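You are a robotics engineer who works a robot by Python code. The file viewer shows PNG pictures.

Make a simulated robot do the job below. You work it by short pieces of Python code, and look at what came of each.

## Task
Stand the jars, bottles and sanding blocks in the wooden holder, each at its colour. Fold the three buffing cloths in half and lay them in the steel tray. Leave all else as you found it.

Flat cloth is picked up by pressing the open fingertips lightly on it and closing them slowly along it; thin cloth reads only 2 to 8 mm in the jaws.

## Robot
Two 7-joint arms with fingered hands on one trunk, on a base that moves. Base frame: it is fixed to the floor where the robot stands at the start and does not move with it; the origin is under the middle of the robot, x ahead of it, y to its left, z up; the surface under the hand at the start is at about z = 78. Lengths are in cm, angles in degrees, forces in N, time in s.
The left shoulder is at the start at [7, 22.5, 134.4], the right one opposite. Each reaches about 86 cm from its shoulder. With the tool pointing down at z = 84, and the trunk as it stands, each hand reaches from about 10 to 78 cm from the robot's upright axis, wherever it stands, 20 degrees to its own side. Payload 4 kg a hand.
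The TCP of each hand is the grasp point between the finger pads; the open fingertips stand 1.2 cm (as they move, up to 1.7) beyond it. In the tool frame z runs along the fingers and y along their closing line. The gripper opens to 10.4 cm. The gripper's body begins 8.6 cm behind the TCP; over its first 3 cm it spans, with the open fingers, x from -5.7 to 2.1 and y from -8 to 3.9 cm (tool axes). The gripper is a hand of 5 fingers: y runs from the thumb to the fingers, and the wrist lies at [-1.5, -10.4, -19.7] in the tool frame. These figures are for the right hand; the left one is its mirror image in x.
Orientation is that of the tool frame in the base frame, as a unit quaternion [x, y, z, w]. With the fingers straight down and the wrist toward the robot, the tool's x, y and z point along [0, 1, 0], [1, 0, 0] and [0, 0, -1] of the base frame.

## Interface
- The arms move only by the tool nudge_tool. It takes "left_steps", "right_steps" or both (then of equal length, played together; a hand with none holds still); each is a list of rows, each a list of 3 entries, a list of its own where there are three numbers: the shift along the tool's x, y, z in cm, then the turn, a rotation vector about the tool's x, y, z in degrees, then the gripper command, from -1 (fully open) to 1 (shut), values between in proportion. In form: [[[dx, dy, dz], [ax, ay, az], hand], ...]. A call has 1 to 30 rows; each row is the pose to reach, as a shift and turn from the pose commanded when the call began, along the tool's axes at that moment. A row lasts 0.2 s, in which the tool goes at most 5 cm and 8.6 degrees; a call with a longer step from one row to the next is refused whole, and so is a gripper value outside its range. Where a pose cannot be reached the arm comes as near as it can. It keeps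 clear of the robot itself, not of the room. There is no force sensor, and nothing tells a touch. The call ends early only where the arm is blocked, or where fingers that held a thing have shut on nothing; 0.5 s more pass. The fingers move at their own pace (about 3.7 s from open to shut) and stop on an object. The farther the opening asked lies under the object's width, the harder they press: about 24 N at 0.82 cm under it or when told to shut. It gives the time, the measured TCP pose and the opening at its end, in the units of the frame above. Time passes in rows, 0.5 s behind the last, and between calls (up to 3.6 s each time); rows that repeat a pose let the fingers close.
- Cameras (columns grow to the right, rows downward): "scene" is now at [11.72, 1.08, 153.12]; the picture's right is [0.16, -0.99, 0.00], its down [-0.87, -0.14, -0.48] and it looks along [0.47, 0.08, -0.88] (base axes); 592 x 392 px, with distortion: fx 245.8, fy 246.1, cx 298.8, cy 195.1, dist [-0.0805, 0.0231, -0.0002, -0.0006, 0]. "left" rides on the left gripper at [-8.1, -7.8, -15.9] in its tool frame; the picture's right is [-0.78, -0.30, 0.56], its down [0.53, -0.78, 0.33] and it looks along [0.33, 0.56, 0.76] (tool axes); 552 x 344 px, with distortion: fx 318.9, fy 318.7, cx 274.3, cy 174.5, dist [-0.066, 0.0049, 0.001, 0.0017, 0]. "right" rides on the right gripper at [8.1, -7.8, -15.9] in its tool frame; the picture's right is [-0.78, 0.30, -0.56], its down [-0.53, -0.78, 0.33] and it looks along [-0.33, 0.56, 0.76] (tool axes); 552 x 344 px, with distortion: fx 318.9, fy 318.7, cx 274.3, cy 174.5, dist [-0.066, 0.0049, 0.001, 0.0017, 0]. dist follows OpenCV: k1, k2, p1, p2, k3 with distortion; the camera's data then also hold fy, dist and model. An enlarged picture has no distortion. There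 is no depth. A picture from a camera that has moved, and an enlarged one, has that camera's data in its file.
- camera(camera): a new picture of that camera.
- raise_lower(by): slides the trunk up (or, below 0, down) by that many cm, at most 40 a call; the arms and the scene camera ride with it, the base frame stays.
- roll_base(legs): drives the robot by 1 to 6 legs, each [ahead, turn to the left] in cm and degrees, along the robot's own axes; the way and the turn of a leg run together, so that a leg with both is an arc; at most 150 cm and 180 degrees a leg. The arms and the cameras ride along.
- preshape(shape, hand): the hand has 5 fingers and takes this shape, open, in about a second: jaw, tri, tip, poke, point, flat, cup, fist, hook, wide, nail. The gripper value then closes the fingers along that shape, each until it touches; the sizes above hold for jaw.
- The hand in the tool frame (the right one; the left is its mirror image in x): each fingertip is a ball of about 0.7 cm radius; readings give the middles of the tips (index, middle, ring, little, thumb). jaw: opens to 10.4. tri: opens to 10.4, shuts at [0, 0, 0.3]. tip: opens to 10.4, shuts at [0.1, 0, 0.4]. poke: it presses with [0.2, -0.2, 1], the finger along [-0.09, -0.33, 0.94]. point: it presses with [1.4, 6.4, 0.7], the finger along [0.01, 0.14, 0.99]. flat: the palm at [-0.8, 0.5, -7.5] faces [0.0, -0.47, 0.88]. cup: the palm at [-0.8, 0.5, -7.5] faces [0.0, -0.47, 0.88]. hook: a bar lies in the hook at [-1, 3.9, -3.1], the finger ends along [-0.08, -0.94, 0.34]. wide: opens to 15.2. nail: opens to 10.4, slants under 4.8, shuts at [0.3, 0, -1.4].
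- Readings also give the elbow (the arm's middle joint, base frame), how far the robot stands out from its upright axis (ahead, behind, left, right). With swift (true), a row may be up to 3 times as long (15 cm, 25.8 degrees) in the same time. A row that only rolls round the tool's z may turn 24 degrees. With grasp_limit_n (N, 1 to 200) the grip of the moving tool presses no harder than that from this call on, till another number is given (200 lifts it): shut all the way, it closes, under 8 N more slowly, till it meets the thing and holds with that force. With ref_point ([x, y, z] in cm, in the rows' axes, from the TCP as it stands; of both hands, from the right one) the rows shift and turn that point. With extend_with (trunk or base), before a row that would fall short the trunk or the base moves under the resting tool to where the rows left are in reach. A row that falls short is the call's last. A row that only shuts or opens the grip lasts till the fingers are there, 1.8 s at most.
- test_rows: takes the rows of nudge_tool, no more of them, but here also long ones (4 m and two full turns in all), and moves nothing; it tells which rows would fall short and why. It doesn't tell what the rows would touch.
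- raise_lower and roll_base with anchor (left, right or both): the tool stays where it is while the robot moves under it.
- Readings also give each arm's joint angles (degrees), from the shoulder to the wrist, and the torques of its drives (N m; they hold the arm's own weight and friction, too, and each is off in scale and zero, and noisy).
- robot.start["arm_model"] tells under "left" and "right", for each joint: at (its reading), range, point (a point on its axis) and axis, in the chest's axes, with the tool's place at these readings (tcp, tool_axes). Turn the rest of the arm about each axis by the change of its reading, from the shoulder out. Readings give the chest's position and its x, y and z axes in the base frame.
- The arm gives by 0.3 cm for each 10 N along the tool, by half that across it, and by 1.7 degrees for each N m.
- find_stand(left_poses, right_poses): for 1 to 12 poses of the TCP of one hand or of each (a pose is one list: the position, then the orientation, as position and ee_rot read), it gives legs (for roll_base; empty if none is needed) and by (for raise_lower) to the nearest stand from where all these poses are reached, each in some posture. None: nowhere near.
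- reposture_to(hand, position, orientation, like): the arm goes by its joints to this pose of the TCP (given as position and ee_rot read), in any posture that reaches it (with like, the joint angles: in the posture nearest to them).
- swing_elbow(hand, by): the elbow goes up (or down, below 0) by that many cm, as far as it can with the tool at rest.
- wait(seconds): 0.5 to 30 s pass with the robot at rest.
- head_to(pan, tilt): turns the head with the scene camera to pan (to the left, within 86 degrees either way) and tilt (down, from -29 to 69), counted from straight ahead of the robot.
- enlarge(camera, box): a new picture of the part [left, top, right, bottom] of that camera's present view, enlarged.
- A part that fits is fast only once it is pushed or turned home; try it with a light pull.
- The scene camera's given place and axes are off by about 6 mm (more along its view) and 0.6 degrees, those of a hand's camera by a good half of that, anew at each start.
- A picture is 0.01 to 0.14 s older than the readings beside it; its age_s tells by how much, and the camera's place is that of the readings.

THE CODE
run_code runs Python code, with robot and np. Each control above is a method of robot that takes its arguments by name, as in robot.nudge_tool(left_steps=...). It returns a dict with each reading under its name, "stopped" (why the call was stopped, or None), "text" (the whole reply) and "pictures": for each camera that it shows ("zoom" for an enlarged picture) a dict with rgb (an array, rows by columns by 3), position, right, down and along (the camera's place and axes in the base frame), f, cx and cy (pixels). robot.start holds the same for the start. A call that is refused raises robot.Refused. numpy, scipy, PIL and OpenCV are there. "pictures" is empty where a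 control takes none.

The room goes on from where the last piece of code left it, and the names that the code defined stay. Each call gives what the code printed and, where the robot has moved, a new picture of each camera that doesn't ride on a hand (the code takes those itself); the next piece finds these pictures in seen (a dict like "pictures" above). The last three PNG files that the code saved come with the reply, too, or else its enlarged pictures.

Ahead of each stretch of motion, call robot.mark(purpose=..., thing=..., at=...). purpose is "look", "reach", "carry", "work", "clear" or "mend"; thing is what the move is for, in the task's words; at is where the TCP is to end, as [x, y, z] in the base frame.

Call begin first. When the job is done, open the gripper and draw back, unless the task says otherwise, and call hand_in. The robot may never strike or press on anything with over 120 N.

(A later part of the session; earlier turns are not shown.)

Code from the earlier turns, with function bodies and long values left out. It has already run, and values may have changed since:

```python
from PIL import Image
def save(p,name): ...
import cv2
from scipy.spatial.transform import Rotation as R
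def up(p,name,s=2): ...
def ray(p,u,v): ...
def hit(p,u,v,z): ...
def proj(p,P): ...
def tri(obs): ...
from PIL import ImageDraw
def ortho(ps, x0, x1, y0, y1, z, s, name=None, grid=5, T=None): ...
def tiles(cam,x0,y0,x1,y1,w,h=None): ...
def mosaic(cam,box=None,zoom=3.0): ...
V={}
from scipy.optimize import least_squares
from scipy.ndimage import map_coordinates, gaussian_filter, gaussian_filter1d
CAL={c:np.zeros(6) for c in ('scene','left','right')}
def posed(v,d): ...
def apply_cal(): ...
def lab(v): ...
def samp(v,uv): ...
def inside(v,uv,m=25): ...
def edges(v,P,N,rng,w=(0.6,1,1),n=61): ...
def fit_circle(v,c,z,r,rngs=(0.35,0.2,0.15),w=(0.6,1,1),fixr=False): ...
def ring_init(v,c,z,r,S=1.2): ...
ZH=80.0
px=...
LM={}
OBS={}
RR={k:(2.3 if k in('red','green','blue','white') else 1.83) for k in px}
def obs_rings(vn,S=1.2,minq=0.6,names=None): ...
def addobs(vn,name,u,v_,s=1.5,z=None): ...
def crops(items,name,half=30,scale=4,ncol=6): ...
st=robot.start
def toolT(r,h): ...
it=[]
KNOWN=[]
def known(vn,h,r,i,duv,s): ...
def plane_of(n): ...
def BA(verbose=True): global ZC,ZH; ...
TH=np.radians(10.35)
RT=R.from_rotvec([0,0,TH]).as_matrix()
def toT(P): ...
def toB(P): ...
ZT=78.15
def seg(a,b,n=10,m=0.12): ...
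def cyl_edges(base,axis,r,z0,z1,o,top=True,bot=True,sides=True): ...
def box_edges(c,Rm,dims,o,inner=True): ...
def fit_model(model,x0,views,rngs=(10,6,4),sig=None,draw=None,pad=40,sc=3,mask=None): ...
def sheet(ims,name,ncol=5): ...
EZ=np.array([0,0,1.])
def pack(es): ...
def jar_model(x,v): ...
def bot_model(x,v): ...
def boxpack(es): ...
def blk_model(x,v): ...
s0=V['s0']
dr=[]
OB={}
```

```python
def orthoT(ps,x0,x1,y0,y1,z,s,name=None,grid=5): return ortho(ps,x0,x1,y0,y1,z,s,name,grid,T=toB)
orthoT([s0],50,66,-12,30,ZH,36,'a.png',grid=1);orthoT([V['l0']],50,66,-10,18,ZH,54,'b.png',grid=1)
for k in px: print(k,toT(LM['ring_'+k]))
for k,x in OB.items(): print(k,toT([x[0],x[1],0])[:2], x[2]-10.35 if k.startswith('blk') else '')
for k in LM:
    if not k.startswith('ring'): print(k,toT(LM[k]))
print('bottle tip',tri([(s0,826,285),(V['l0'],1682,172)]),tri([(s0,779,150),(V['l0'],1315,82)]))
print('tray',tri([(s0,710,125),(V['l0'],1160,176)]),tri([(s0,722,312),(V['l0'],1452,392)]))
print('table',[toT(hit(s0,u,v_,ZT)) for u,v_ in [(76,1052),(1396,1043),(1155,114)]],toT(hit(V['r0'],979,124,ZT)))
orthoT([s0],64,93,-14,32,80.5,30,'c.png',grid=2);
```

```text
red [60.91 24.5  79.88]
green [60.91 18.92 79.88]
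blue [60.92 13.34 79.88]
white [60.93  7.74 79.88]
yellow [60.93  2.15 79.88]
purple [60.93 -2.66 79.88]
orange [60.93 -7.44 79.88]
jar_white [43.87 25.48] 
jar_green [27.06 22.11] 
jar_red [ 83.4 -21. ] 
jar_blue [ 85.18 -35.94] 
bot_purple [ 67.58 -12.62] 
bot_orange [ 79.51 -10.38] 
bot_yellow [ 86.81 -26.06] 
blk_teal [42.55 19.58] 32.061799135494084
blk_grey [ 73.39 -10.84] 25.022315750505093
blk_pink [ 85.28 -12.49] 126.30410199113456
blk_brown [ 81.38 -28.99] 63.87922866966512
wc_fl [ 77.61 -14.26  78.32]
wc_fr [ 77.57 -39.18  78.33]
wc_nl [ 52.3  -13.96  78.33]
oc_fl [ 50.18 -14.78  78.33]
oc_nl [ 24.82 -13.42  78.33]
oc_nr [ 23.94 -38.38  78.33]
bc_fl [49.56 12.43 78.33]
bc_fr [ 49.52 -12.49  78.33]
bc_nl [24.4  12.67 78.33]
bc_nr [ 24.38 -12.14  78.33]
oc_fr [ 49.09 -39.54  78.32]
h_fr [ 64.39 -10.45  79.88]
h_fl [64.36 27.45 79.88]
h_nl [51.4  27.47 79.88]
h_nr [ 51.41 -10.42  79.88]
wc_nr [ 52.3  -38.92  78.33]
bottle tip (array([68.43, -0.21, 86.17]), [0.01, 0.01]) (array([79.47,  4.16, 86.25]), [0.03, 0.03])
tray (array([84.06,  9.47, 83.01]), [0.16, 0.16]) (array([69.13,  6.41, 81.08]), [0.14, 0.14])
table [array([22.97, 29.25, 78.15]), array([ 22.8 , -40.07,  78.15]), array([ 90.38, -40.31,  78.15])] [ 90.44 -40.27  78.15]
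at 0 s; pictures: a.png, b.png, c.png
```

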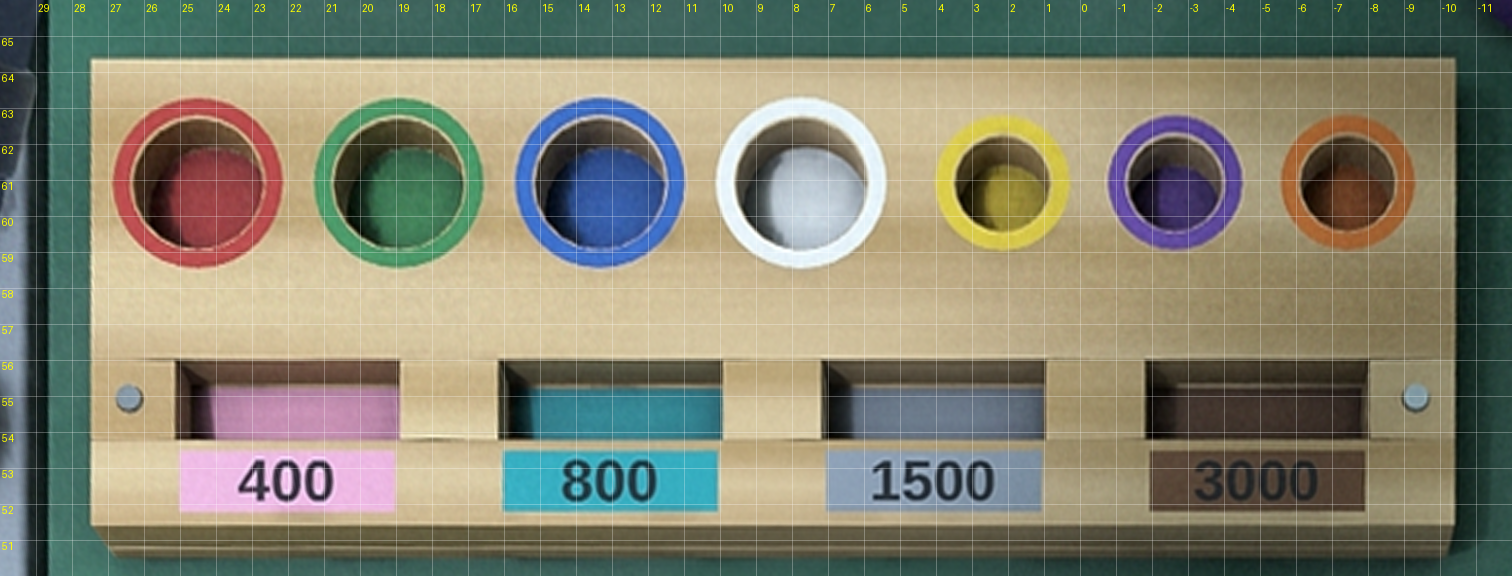

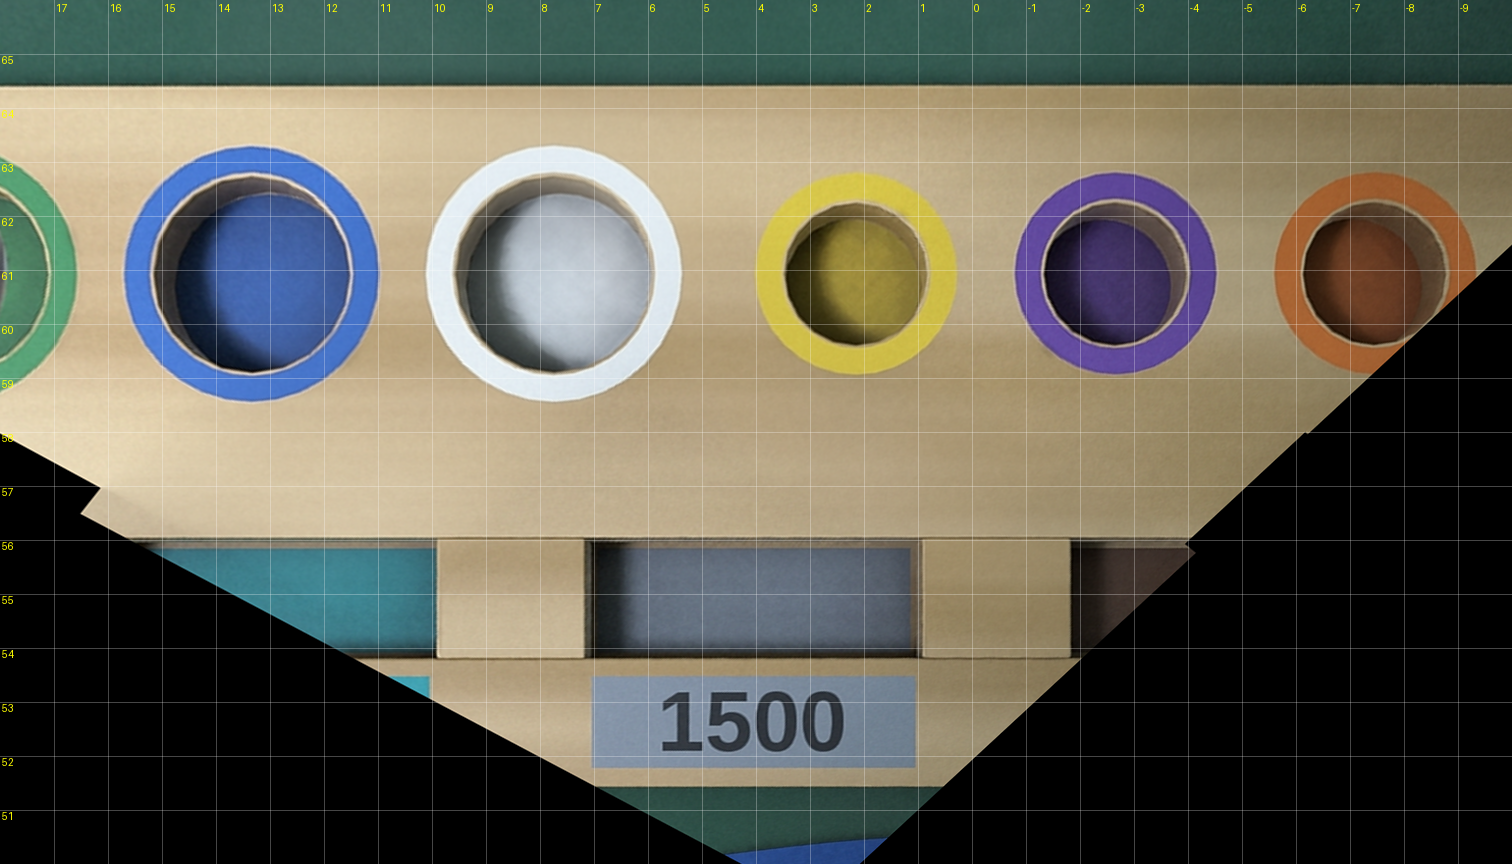

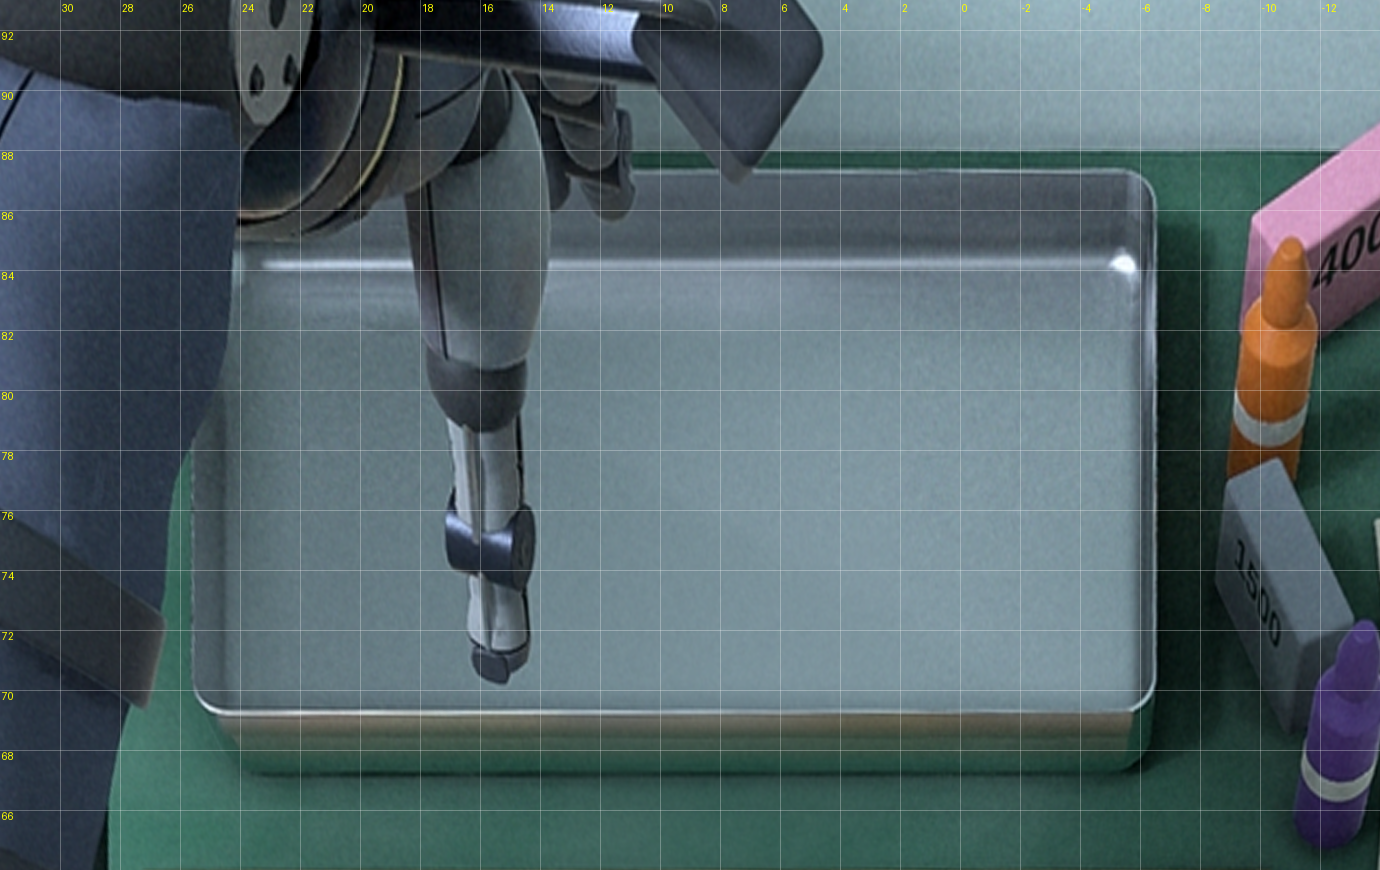

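```python
from scipy.spatial.transform import Slerp
from scipy.interpolate import PchipInterpolator
AM=st['arm_model']
def fk(h,q,full=False):
    m=AM[h];Rm=np.eye(3);t=np.zeros(3);pts=[]
    for i in range(7):
        a=np.array(m['axis'][i]);a/=np.linalg.norm(a);p=np.array(m['point'][i]);pts.append(Rm@p+t)
        Ri=R.from_rotvec(a*np.radians(q[i]-m['at'][i])).as_matrix();t=t+Rm@(p-Ri@p);Rm=Rm@Ri
    P=Rm@np.array(m['tcp'])+t;A=Rm@np.array(m['tool_axes']).T
    return (P,A,np.array(pts)) if full else (P,A)
def ori(yaw=0,lean=0,roll=0):
    # table axes: yaw of the closing line; lean>0 fingers point along +y(tool); roll>0 fingers point to the left of it
    B=R.from_matrix(np.array([[0,1,0],[1,0,0],[0,0,-1.]]).T)
    return R.from_rotvec([0,0,TH+np.radians(yaw)])*R.from_rotvec([np.radians(roll),0,0])*R.from_rotvec([0,-np.radians(lean),0])*B
def G(op): return float(np.clip(1-op/5.2,-1,1))
CUR=dict(st); CMD={h:[np.array(st[h+'_position'],float),R.from_quat(st[h+'_ee_rot']),-1.0] for h in ('left','right')}
def upd(r):
    for k,v in r.items():
        if k!='pictures': CUR[k]=v
def resync(hs=('left','right')):
    for h in hs: CMD[h][0]=np.array(CUR[h+'_position'],float);CMD[h][1]=R.from_quat(CUR[h+'_ee_rot'])
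def ypr(Rm):
    B=R.from_matrix(np.array([[0,1,0],[1,0,0],[0,0,-1.]]).T);e=(R.from_rotvec([0,0,-TH])*Rm*B.inv()).as_euler('ZXY',degrees=True);return np.array([e[0],-e[2],e[1]])
def show(hs=('left','right')):
    for h in hs:
        p=np.array(CUR[h+'_position']);Rm=R.from_quat(CUR[h+'_ee_rot'])
        print(h,'T',toT(p),'yaw/lean/roll',ypr(Rm),'err',toT(p-CMD[h][0]),'open',CUR[h+'_opening'],'elbowT',toT(CUR[h+'_elbow']),'q',CUR[h+'_joint angles'])
    print('t',CUR['clock'],'chest',toT(CUR['chest position']),'stopped',CUR.get('stopped'))
def curve(h,wps,rad=3.0,start=None):
    # wps: (pos in table axes, Rotation or None); corners rounded; returns dense samples
    s=start or CMD[h];P=[s[0]];Q=[s[1]]
    for w in wps: P.append(toB(w[0]));Q.append(w[1] if len(w)>1 and w[1] is not None else Q[-1])
    P=np.array(P);rv=np.array([(q*Q[0].inv()).as_rotvec() for q in Q]);X=np.c_[P,np.degrees(rv)*0.55]
    L=np.linalg.norm(np.diff(X,axis=0),axis=1)+1e-9;pts=[X[0]]
    for i in range(1,len(X)-1):
        rr=wps[i-1][2] if len(wps[i-1])>2 else rad
        r1=min(rr,L[i-1]*.5);r2=min(rr,L[i]*.5);a=X[i]+(X[i-1]-X[i])*r1/L[i-1];b=X[i]+(X[i+1]-X[i])*r2/L[i]
        for t in np.linspace(0,1,9): pts.append((1-t)**2*a+2*t*(1-t)*X[i]+t*t*b)
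    pts.append(X[-1]);pts=np.array(pts);s_=np.r_[0,np.cumsum(np.linalg.norm(np.diff(pts,axis=0),axis=1)+1e-9)]
    def at(u):
        x=np.array([np.interp(u*s_[-1],s_,pts[:,j]) for j in range(6)]);return x[:3],R.from_rotvec(np.radians(x[3:]/0.55))*Q[0]
    return at,s_[-1]
def timing(L,v,v0,v1,acc=0.9,nmin=1):
    s=[0.]
    while s[-1]<L-1e-6:
        x=s[-1];s.append(x+min(v,np.sqrt(v0**2+2*acc*x),max(v1,np.sqrt(v1**2+1.0*acc*max(L-x-2*v1,0)))))
    s=np.array(s);u=s/max(s[-1],1e-9);n=max(len(s)-1,nmin)
    if len(u)<2: return np.ones(n)
    return np.interp(np.linspace(0,1,n+1)[1:],np.linspace(0,1,len(u)),u)
def torows(h,poses,grips):
    p0,R0_,_=CMD[h];return [[R0_.inv().apply(p-p0).round(4).tolist(),np.degrees((R0_.inv()*q).as_rotvec()).round(4).tolist(),float(g)] for (p,q),g in zip(poses,grips)]
def send(plan,test=False,**kw):
    # plan: {hand:(poses,grips)}
    n=len(next(iter(plan.values()))[0])
    if test:
        idx=np.unique(np.linspace(0,n-1,min(n,30)).round().astype(int))
        r=robot.test_rows(**{h+'_steps':torows(h,[p[i] for i in idx],[g[i] for i in idx]) for h,(p,g) in plan.items()});print(n,'rows:',[l for l in r['text'].split('\n') if 'fingertips' not in l]);return r
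    for a in range(0,n,30):
        r=robot.nudge_tool(**{h+'_steps':torows(h,p[a:a+30],g[a:a+30]) for h,(p,g) in plan.items()},**kw);upd(r)
        for h,(p,g) in plan.items(): CMD[h]=[p[a:a+30][-1][0],p[a:a+30][-1][1],g[a:a+30][-1]]
        if r['stopped']: print('STOPPED',r['text']);resync(plan.keys());break
    return r
def go(test=False,v=4.0,v0=1.0,v1=0.8,nmin=1,hold=0,rad=3.0,kw={},**hs):
    # hs: left=wps, left_op=opening (cm)
    cs={h:curve(h,hs[h],rad) for h in ('left','right') if h in hs};L=max(c[1] for c in cs.values());u=timing(L,v,v0,v1,nmin=nmin);u=np.r_[u,np.ones(hold)]
    plan={h:([c[0](x) for x in u],[G(hs[h+'_op']) if h+'_op' in hs else CMD[h][2]]*len(u)) for h,c in cs.items()}
    return send(plan,test,**kw)
def mark(p,thing,at): robot.mark(purpose=p,thing=thing,at=[float(a) for a in toB(at)])
print(ypr(CMD['left'][1]),ori(0,20,0).as_matrix().T@RT,ori(0,0,20).as_matrix().T@RT)
mark('reach','teal sanding block',[42.55,19.58,81.2])
r=robot.preshape(shape='tri',hand='left');upd(r);print(r['text'])
p=robot.camera(camera='left')['pictures']['left'];up(p,'a.png')
```

```text
[-10.35  -0.     0.  ] [[ 0.    1.    0.  ]
 [ 0.94 -0.    0.34]
 [ 0.34 -0.   -0.94]] [[ 0.    0.94  0.34]
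 [ 1.   -0.    0.  ]
 [ 0.    0.34 -0.94]]
clock: 0.9
left_position: [59.9, 21.36, 98.49]
left_ee_rot: [0.707, 0.707, 0.0, 0.0]
left_opening: 10.21
left_shape: tri
left_fingertips: [[-0.91, 5.71, 0.29], [0.92, 5.91, 0.43], [2.48, -0.65, -5.29], [3.66, -0.88, -5.53], [-0.01, -5.95, 0.13]]
left_joint angles: [24.8, 16.7, -15.7, 97.1, 12.5, -80.6, 17.3]
left_joint torques: [14.53, 2.95, 3.97, 7.03, -0.21, 0.76, -0.18]
left_elbow: [22.1, 31.5, 106.3]
right_position: [52.33, -22.83, 93.0]
right_ee_rot: [0.707, 0.707, 0.0, 0.0]
right_opening: 10.37
right_shape: jaw
right_fingertips: [[0.68, 5.85, 0.37], [-1.11, 5.93, 0.39], [-2.76, 5.96, -0.04], [-4.33, 5.71, -1.8], [-0.04, -5.91, 0.18]]
right_joint angles: [8.1, 18.3, -11.7, 107.6, 10.2, -75.3, 16.8]
right_joint torques: [10.01, 2.92, 2.34, 5.11, -0.18, 0.73, -0.03]
right_elbow: [13.4, -32.5, 103.5]
trunk travel left (down, up): [-83.9, 10.1]
robot x, y, heading: [0.31, 0.02, -0.1]
stands out: [68.0, 27.0, 38.0, 39.0]
chest position: [0.02, -0.0, 134.35]
chest axes: [[1.0, 0.0, -0.0001], [0.0, 1.0, 0.0], [0.0001, 0.0, 1.0]]
head pan, tilt: [9.2, 61.4]
at 1 s; pictures: scene, a.png
```

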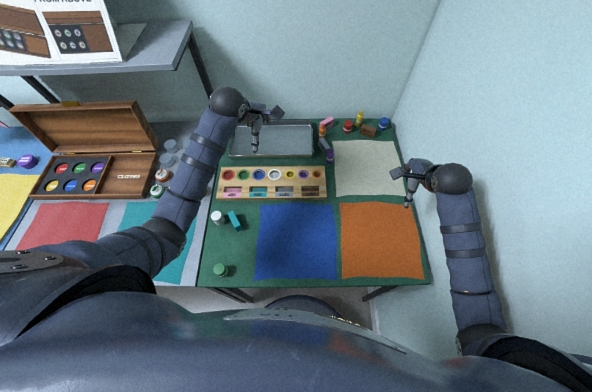

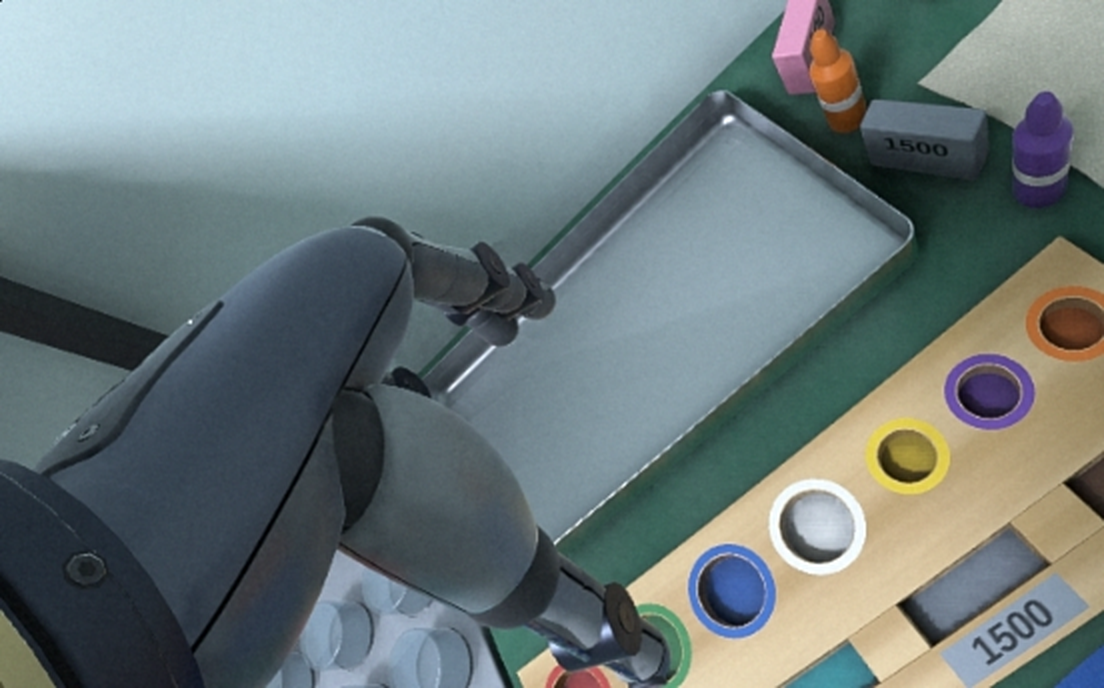

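```python
def snap(name,cam,box=None,zoom=3.0):
    V[name]=mosaic(cam,box,zoom);V[name]['read']=dict(CUR);apply_cal();return V[name]
def half(v,name,s=0.6):
    im=Image.fromarray(v['rgb']);im.resize((int(im.width*s),int(im.height*s)),Image.LANCZOS).save(name)
mark('reach','teal sanding block',[42.55,19.58,81.2])
w=[([42.55,19.58,88.5],ori(-58))]
go(test=True,left=w)
r=go(left=w,left_op=4.4,v=3.5);show()
snap('l1','left');snap('s1','scene',[185,100,440,295],5.5);save(V['l1'],'a.png');half(V['s1'],'b.png',0.8)
obs_rings('l1');obs_rings('s1');print(CUR['left_fingertips'])
```

```text
15 rows: ['every row is in reach']
left T [42.55 19.63 88.51] yaw/lean/roll [-58.15   0.15   0.07] err [-0.    0.05  0.01] open 4.4 elbowT [ 11.14  44.32 111.  ] q [-14.5, 44.8, -7.2, 113.0, 59.6, -55.1, -33.4]
right T [ 47.39 -31.85  93.  ] yaw/lean/roll [-10.35  -0.     0.  ] err [0.   0.01 0.  ] open 10.37 elbowT [  7.34 -34.38 103.5 ] q [8.2, 18.3, -11.7, 107.6, 10.3, -75.4, 16.8]
t 4.5 chest [  0.     0.01 134.3 ] stopped None
l1 red [-1.3  -1.36] r2.21 q0.32 | green [1.06 1.29] r2.37 q0.38 | blue [0.62 0.52] r2.37 q0.30 | white [0.15 0.36] r2.58 q0.29 | yellow [ 0.08 -0.13] r1.87 q0.89 | purple [ 0.09 -0.14] r1.86 q0.90 | orange [ 0.13 -0.2 ] r1.87 q0.80
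s1 red [-0.   -0.01] r2.35 q0.89 | green [-0.   -0.01] r2.35 q0.90 | blue [-0.01 -0.02] r2.35 q0.89 | white [-0.01 -0.01] r2.36 q0.91 | yellow [-0.02 -0.  ] r1.86 q0.96 | purple [-0.02  0.  ] r1.85 q0.96 | orange [-0.01 -0.01] r1.85 q0.91
[[-0.9, 2.97, 0.42], [0.91, 2.89, 0.36], [2.48, -0.73, -5.46], [3.62, -0.76, -6.14], [0.0, -2.95, 0.35]]
at 4 s; pictures: scene, a.png, b.png
```

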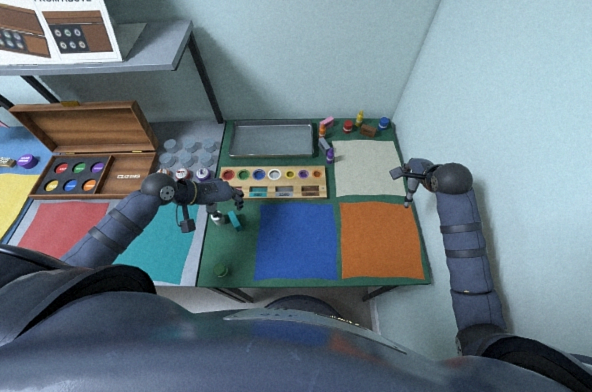

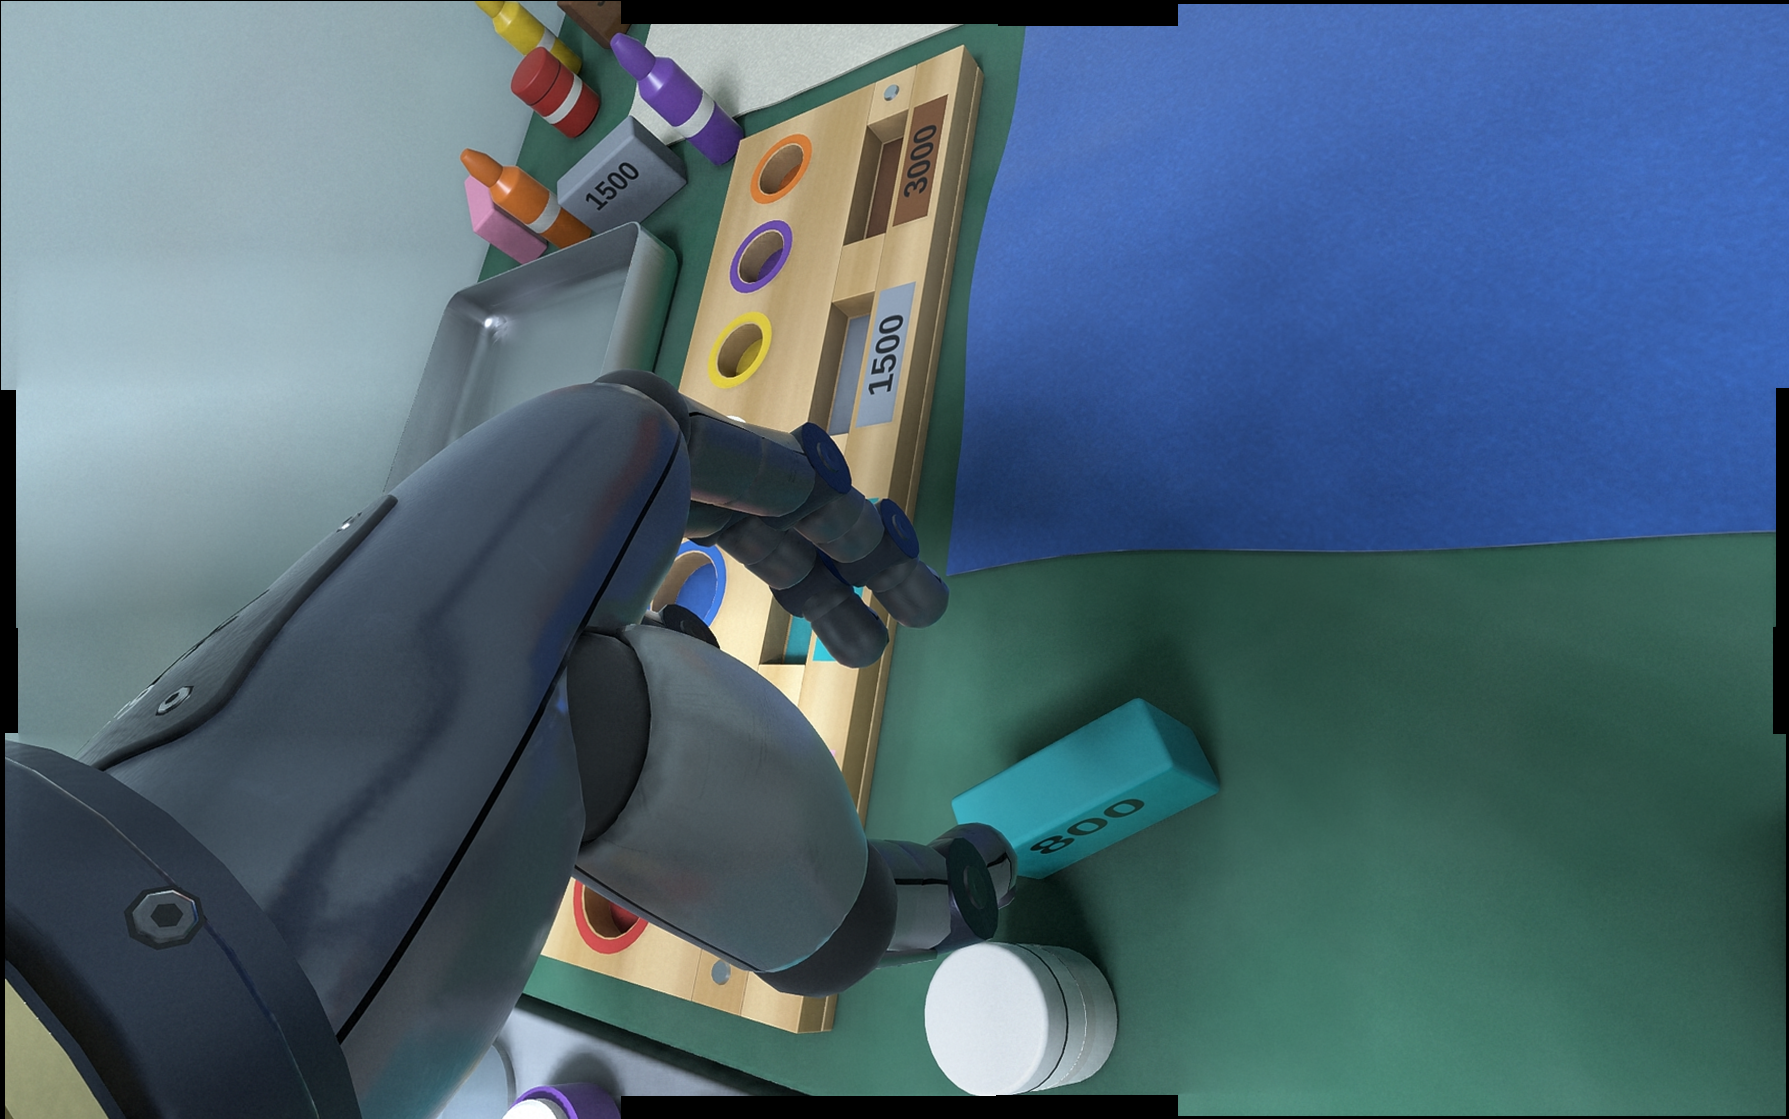

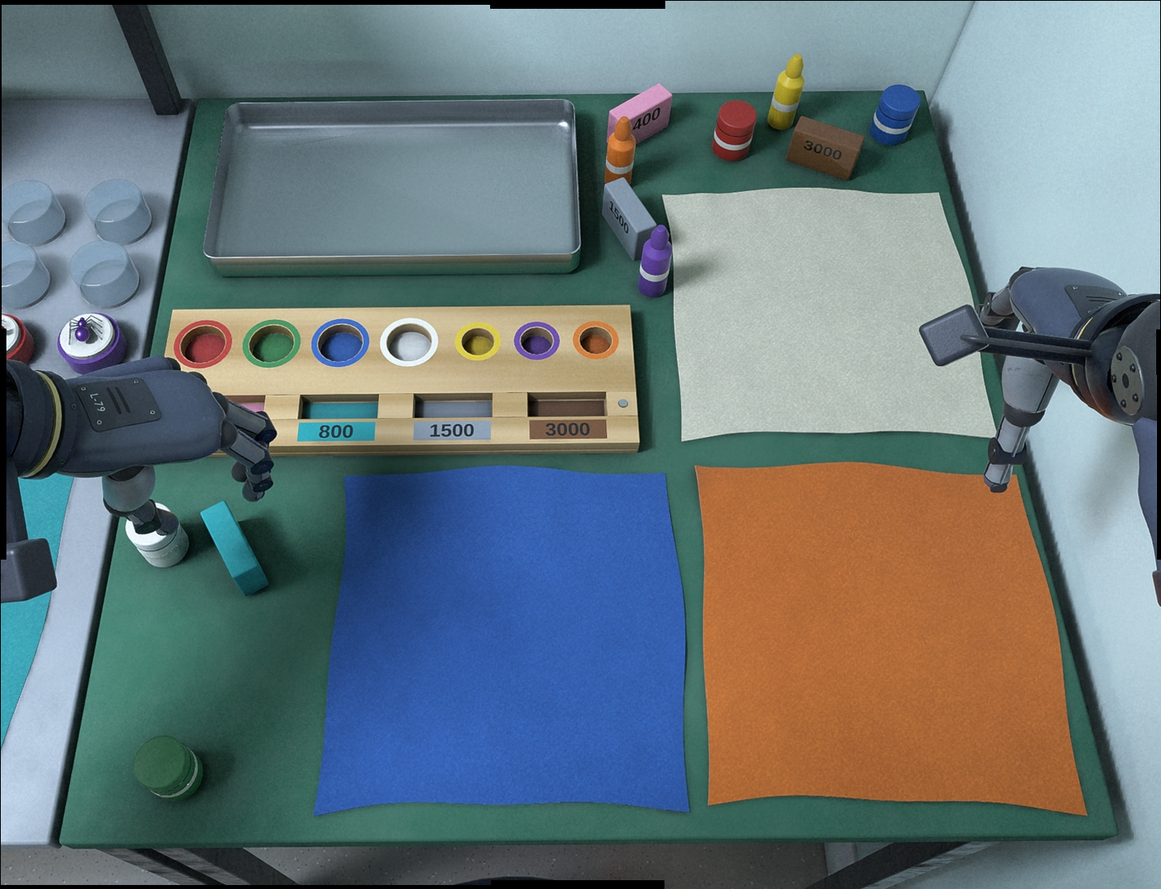

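```python
CDIR={}
ex,ey=RT[:,0],RT[:,1]
for n,(a,b) in {'fl':(-ex,-ey),'fr':(-ex,ey),'nl':(ex,-ey),'nr':(ex,ey)}.items():
    CDIR['h_'+n]=(a,b,2.0)
    for c in ('wc','oc','bc'): CDIR[c+'_'+n]=(a,b,1.5)
    for k,yc in (('pink',22.03),('teal',13.05),('grey',4.05),('brown',-4.93)):
        nm='lab_%s_%s'%(k,n);CDIR[nm]=(a,b,1.5);LM[nm]=toB([53.5 if n[0]=='f' else 51.8,yc+(3 if n[1]=='l' else -3),ZH])
def fit_corner(v,c,a,b,L,rngs):
    c=c.copy();ds=[a.copy(),b.copy()]
    for rng in rngs:
        ln=[];qs=[]
        for d in ds:
            t=np.linspace(max(0.2,rng*0.9),L,16);n=np.cross(EZ,d);off,g,ok=edges(v,c+t[:,None]*d,np.tile(n,(16,1)),rng)
            if ok.sum()<13: return None
            x=least_squares(lambda x:(x[0]+x[1]*t-off)[ok],[np.median(off[ok]),0],loss='cauchy',f_scale=0.015).x
            qs.append((np.abs(x[0]+x[1]*t-off)<0.025).mean());dd=d+x[1]*n;ln.append((c+x[0]*n,dd/np.linalg.norm(dd)))
        s=np.linalg.solve(np.c_[ln[0][1][:2],-ln[1][1][:2]],(ln[1][0]-ln[0][0])[:2]);c=ln[0][0]+s[0]*ln[0][1];ds=[ln[0][1],ln[1][1]]
    return c,min(qs),min(ds[0]@a,ds[1]@b)
def obs_corners(vn,rngs=(0.2,0.12),names=None,skip=(),it=None):
    v=V[vn];got=[]
    for n in (names or CDIR):
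        if n not in LM or n in skip or not inside(v,proj(v,LM[n]),30) or (LM[n]-v['position'])@v['along']<0: continue
        f=fit_corner(v,LM[n],*CDIR[n],rngs)
        if f is None or f[1]<0.85 or f[2]<(0.95 if n[1]=='c' else 0.9992): continue
        OBS[(vn,n)]=dict(uv=proj(v,f[0]),s=1.0 if n[1]!='c' else 1.5);got.append(n)
        if it is not None: it.append((vn,proj(v,f[0]),vn+' '+n))
    print(vn,len(got),'corners')
for k in list(OBS):
    if k[0]=='s1': del OBS[k]
addobs('l1','h_fr',739.5,140.5,2);addobs('l1','h_nr',963,45,2);addobs('l1','h_nl',799,1033,2);addobs('l1','bc_fl',947,575,2)
BA(False)
it=[]
for vn in ('s0','l0','r0','l1'): obs_corners(vn,it=it if vn!='s0' else None)
BA()
crops(it,'a.png',half=20,scale=4,ncol=8)
```

```text
s0 4 corners
l0 4 corners
r0 2 corners
l1 2 corners
scene [ 0.49 -0.59 -0.47 -0.01  0.11 -0.04] +- [0.21 0.2  0.14 0.3  0.3  0.19]
left [-0.21 -0.03  0.35 -0.37  0.21 -0.25] +- [0.16 0.17 0.16 0.11 0.1  0.16]
right [-0.09  0.09  0.16 -0.03 -0.02  0.31] +- [0.23 0.23 0.16 0.12 0.11 0.18]
ZH 79.99+-0.16 ZC 78.32+-0.19 ring_white [58.47 18.56 79.99] [0.11 0.07 0.16]
l0 n12 rms 1.1 max 2.9 K [-0.    0.    0.    0.    0.   -0.01]
l1 n8 rms 0.6 max 1.0 h_nr [-0.01 -0.    0.01 -0.01  0.01  0.  ]
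r0 n8 rms 1.2 max 3.2 K [-0.    0.    0.01 -0.   -0.    0.  ]
s0 n26 rms 0.8 max 3.0 lab_grey_fr [ 0.01 -0.01 -0.01 -0.    0.   -0.  ]
at 4 s; pictures: a.png
```

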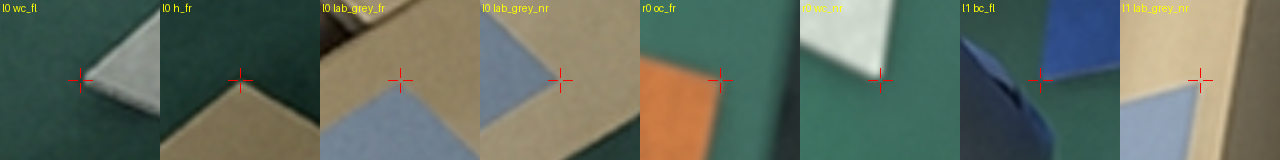

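```python
RW=dict(zip(px,[16.0,10.4,4.8,-0.8,-6.4,-11.2,-16.0]));SW=dict(pink=13.5,teal=4.5,grey=-4.5,brown=-13.5)
def rect(u0,u1,w0,w1,nu,nw):
    c=[np.array([u0,w0,0.]),np.array([u1,w0,0.]),np.array([u1,w1,0.]),np.array([u0,w1,0.])];return [seg(c[0],c[1],nu,.2),seg(c[1],c[2],nw,.08),seg(c[2],c[3],nu,.2),seg(c[3],c[0],nw,.08)]
es=[];a=np.linspace(0,2*np.pi,24,endpoint=False);N=np.c_[np.cos(a),np.sin(a),0*a]
for k,w in RW.items(): es.append((np.array([3.0,w,0])+(2.355 if RR[k]>2 else 1.855)*N,np.cross(EZ,N)))
for k,w in SW.items(): es+=rect(-6.1,-4.4,w-3,w+3,3,8)
es+=rect(-6.5,6.5,-19,19,8,16)
HP,HT,_=pack(es)
HX=np.r_[toB([57.9,8.53,ZH]),10.35,1.0]
def hworld(hx,P): return hx[:3]+hx[4]*np.asarray(P,float)@R.from_rotvec([0,0,np.radians(hx[3])]).as_matrix().T
EOBS={}
def handmask(v):
    return None
def obs_holder(vn,rngs=(8,4,3),draw=None):
    v=V[vn];d=CAL[v['cam']]+v.get('own',np.zeros(6));d0=d.copy();P=hworld(HX,HP);T=HT@R.from_rotvec([0,0,np.radians(HX[3])]).as_matrix().T
    def pr(d,P):
        p,Rm=posed(v,d);q=(P-p)@Rm;return q[:,:2]/q[:,2:]*v['f']+[v['cx'],v['cy']],q[:,2]
    for rng in rngs:
        uv,Z=pr(d,P);t=pr(d,P+0.01*T)[0]-uv;t/=np.linalg.norm(t,axis=1)[:,None];n=np.c_[-t[:,1],t[:,0]]
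        ts=np.arange(-rng,rng+.01,0.25);U=uv[:,None]+n[:,None]*ts[None,:,None]
        s=sum(samp(v,U+k*t[:,None]) for k in (-1.5,0,1.5))/3*np.array([.5,1,1]);g=np.linalg.norm(gaussian_filter1d(s,2.5,axis=1,order=1),axis=2)*4
        i=(g*np.exp(-0.5*(ts/rng)**2))[:,1:-1].argmax(1)+1;k=np.arange(len(P))
        # wood must lie on one side of the edge
        A=samp(v,(uv+n*(ts[i][:,None]+3.5))[:,None])[:,0];B=samp(v,(uv+n*(ts[i][:,None]-3.5))[:,None])[:,0]
        wood=lambda c:(c[:,2]>136)&(c[:,2]<172)&(c[:,1]>120)&(c[:,1]<142)&(c[:,0]>60)
        ok=inside(v,uv,28)&(Z>0)&(g[k,i]>2.0)&(i>2)&(i<len(ts)-3)&(wood(A)|wood(B));tg=uv+n*ts[i][:,None]
        if ok.sum()<15: print(vn,'holder not seen');return
        f=lambda d:np.r_[(((pr(d,P)[0]-tg)*n).sum(1))[ok],(d-d0)/0.15]
        d=least_squares(f,d,loss='cauchy',f_scale=max(0.7,rng/5)).x
    e=((pr(d,P)[0]-tg)*n).sum(1);ok&=np.abs(e)<1.3
    EOBS[vn]=(np.where(ok)[0],tg[ok],n[ok]);print(vn,'holder pts',ok.sum(),'rms %.2f'%np.sqrt((e[ok]**2).mean()),'shift px %.1f'%np.median(np.linalg.norm(pr(d,P)[0]-pr(d0,P)[0],axis=1)[ok]))
    if draw:
        im=v['rgb'].copy()
        for p_ in tg[ok]: cv2.circle(im,tuple(int(round(a*16)) for a in p_),32,(255,0,255),-1,cv2.LINE_AA,4)
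        Image.fromarray(im).save(draw)
def BA(verbose=True):
    global ZH,ZC,HX
    O={k:o for k,o in OBS.items() if not k[1].startswith(('ring','lab','h_'))}
    vs=sorted({k[0] for k in O}|{k[0] for k in KNOWN}|set(EOBS)); ls=sorted({k[1] for k in O})
    cams=['scene','left','right']; iv={n:18+6*i for i,n in enumerate(vs)}; o=18+6*len(vs); il={n:o+3*i for i,n in enumerate(ls)}; o2=o+3*len(ls)
    x0=np.r_[np.concatenate([CAL[c] for c in cams]),np.concatenate([V[n].get('own',np.zeros(6)) for n in vs]),np.concatenate([LM[n] for n in ls]),HX,ZC]
    sg={'scene':np.array([.45,.45,.45,.45,.45,.7]),'left':np.array([.3,.3,.3,.28,.28,.4]),'right':np.array([.3,.3,.3,.28,.28,.4])}
    byv={n:[(k[1],o_) for k,o_ in O.items() if k[0]==n] for n in vs}
    def res(x,det=False):
        out=[];D={};HW=hworld(x[o2:o2+5],HP)
        for j,c in enumerate(cams): out.append(x[6*j:6*j+6]/sg[c])
        for n in vs:
            v=V[n];own=x[iv[n]:iv[n]+6];j=cams.index(v['cam']);out.append(own/np.array([.06,.06,.06,.05,.05,.05])/v.get('loose',1))
            p,Rm=posed(v,x[6*j:6*j+6]+own);pr=lambda P:(lambda q:q[:,:2]/q[:,2:]*v['f']+[v['cx'],v['cy']])((np.array(P)-p)@Rm)
            P=[x[il[l]:il[l]+3] for l,_ in byv[n]]+[k[1] for k in KNOWN if k[0]==n];D[n]=''
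            if P:
                uv=[o_['uv'] for _,o_ in byv[n]]+[k[2] for k in KNOWN if k[0]==n]; s=[o_['s'] for _,o_ in byv[n]]+[k[3] for k in KNOWN if k[0]==n]
                e=pr(P)-np.array(uv);out.append((e/np.array(s)[:,None]).ravel())
                if det: D[n]+='pts %d max %.1f '%(len(e),np.linalg.norm(e,axis=1).max())
            if n in EOBS:
                i,tg,nn=EOBS[n];e=((pr(HW[i])-tg)*nn).sum(1);out.append(e/1.5)
                if det: D[n]+='edge %d rms %.2f'%(len(e),np.sqrt((e**2).mean()))
        for l in ls:
            if plane_of(l)=='c': out.append([(x[il[l]+2]-x[o2+5])/0.05])
        out.append([(x[o2+5]-78.2)/0.5,(x[o2+4]-1)/0.001])
        return D if det else np.concatenate(out)
    sol=least_squares(res,x0,loss='soft_l1',f_scale=2.0,x_scale='jac'); x=sol.x
    for j,c in enumerate(cams): CAL[c]=x[6*j:6*j+6].copy()
    for n in vs: V[n]['own']=x[iv[n]:iv[n]+6].copy()
    for l in ls: LM[l]=x[il[l]:il[l]+3].copy()
    HX=x[o2:o2+5].copy();ZH=HX[2];ZC=x[o2+5];apply_cal()
    sd=np.sqrt(np.diag(np.linalg.pinv(sol.jac.T@sol.jac)))
    print('holder T',toT(HX[:3]),'yaw %.2f scale %.4f'%(HX[3],HX[4]),'+-',sd[o2:o2+4],'ZC %.2f'%ZC)
    if verbose:
        for j,c in enumerate(cams): print(c,CAL[c],'+-',sd[6*j:6*j+6])
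        for n,s in res(x,True).items():
            if verbose is True or n in verbose: print(n,s,V[n]['own'])
for vn in ('s0','l0','r0'): obs_holder(vn)
obs_holder('l1',draw='a.png')
BA()
```

```text
s0 holder pts 302 rms 0.17 shift px 1.5
l0 holder pts 153 rms 0.29 shift px 1.9
r0 holder not seen
l1 holder pts 176 rms 0.28 shift px 1.2
holder T [57.8   8.54 79.96] yaw 10.41 scale 0.9998 +- [0.08 0.05 0.11 0.13] ZC 78.21
scene [ 0.21 -0.7  -0.45  0.19 -0.28 -0.21] +- [0.14 0.15 0.12 0.23 0.2  0.14]
left [-0.24  0.06  0.35 -0.4   0.21 -0.33] +- [0.1  0.1  0.11 0.08 0.08 0.13]
right [-0.22  0.12  0.06 -0.03 -0.06  0.45] +- [0.24 0.23 0.19 0.12 0.12 0.2 ]
l0 pts 4 max 3.4 edge 153 rms 0.29 [-0.01 -0.02 -0.    0.   -0.    0.02]
l1 pts 1 max 0.2 edge 176 rms 0.30 [ 0.    0.02  0.01 -0.02  0.01 -0.03]
r0 pts 7 max 3.4  [-0.01  0.    0.   -0.   -0.    0.01]
s0 pts 13 max 2.0 edge 302 rms 0.18 [ 0.   -0.01 -0.01  0.   -0.   -0.  ]
at 4 s; pictures: a.png
```

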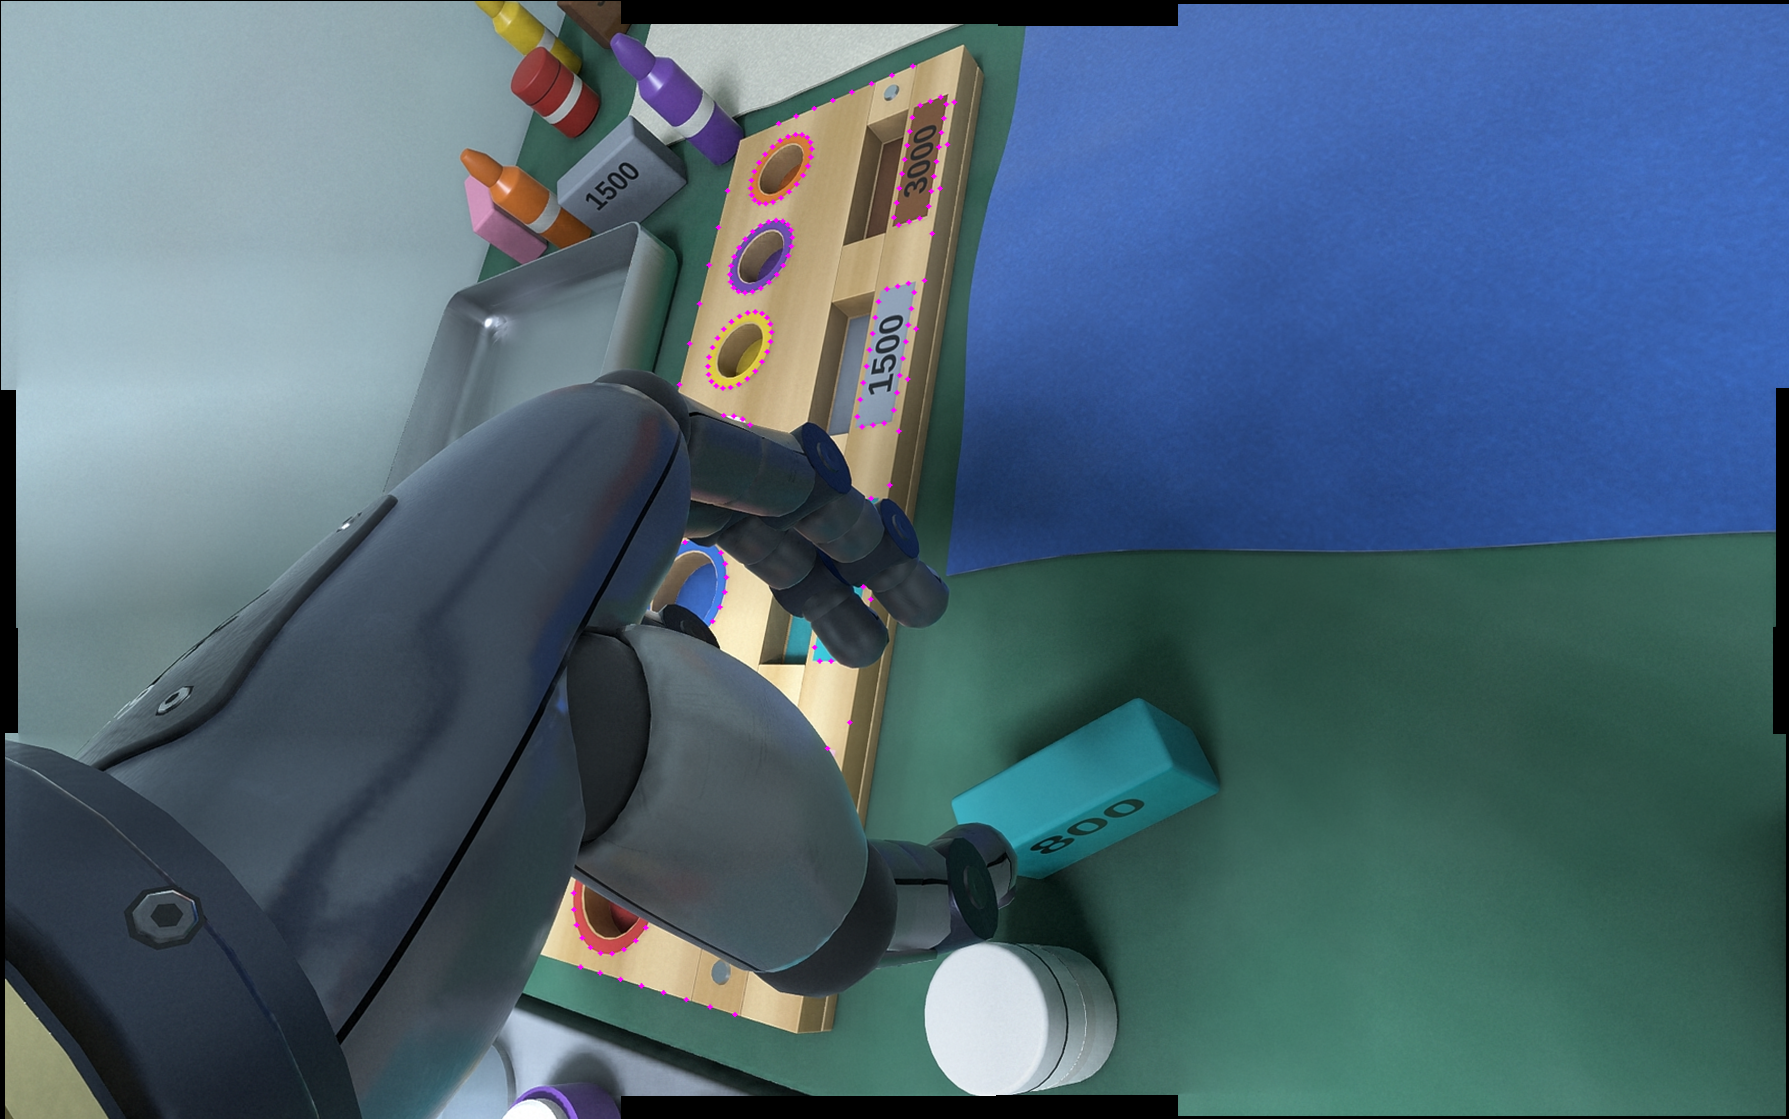

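```python
dr=[]
def jar_model_z(x,v): return pack(cyl_edges(np.array([x[0],x[1],x[4]]),EZ,x[2],0,x[3],v['position'],top=1))
def blk_model_z(x,v): return boxpack(box_edges(np.array([x[0],x[1],x[6]+x[5]/2]),R.from_rotvec([0,0,np.radians(x[2])]).as_matrix(),x[3:6],v['position']))
x,q=fit_model(jar_model_z,np.r_[OB['jar_white'],78.1],[s0,V['l1']],draw=dr);print(toT([x[0],x[1],0]),x,q);OB['jar_white']=x[:4]
b=OB['blk_teal'].copy();b[3:6]=[5.95,1.95,3.8]
x,q=fit_model(blk_model_z,np.r_[b,78.1],[s0,V['l1']],draw=dr,rngs=(14,8,4));print(toT([x[0],x[1],0]),x,q);OB['blk_teal']=x[:6]
sheet(dr,'a.png',4)
```

```text
[43.71 25.45  0.  ] [38.43 32.89  1.7   4.05 78.36] 0.9351851851851852
[42.69 19.74  0.  ] [38.45 27.09 41.81  5.89  1.92  3.9  78.13] 0.8362573099415205
at 4 s; pictures: a.png
```

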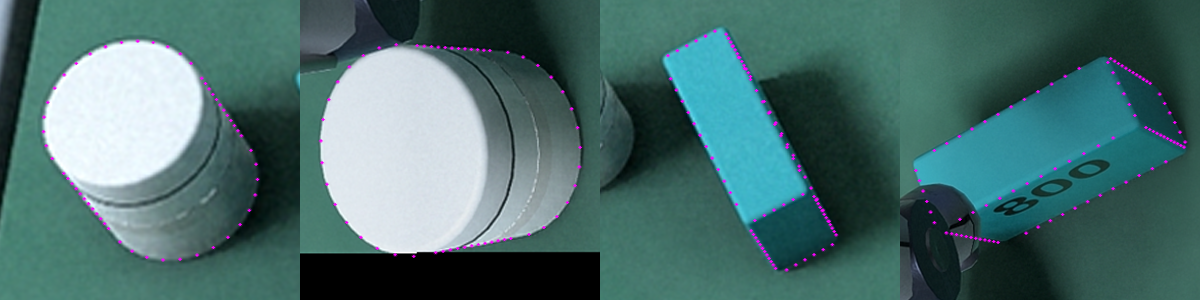

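```python
ZT=78.13
def plan_of(h,wps,op=None,v=3.0,v0=1.0,v1=0.6,rad=3.0,start=None):
    at,L=curve(h,wps,rad,start);u=timing(L,v,v0,v1);return [at(x) for x in u],[G(op) if op is not None else CMD[h][2]]*len(u)
def grasp(h,wps,force=10,**k):
    p,g=plan_of(h,wps,**k);p+=[p[-1],p[-1]];g+=[g[-1],1.0]
    r=send({h:(p,g)},grasp_limit_n=force);show([h]);print(CUR[h+'_fingertips']);return r
r=grasp('left',[([42.69,19.74,81.25],ori(-58.5))])
snap('l2','left');half(V['l2'],'a.png',0.8)
```

```text
left T [42.66 19.72 81.29] yaw/lean/roll [-58.66   0.25   0.03] err [-0.03 -0.02  0.04] open 1.4 elbowT [ 11.26  42.16 109.  ] q [-12.2, 40.2, -12.9, 100.4, 60.7, -48.0, -43.5]
t 8.3 chest [  0.    0.  134.3] stopped None
[[-0.93, 1.29, 0.41], [0.87, 1.37, 0.41], [2.52, -0.63, -5.88], [3.59, -0.69, -6.53], [-0.01, -1.69, 0.34]]
at 8 s; pictures: scene, a.png
```

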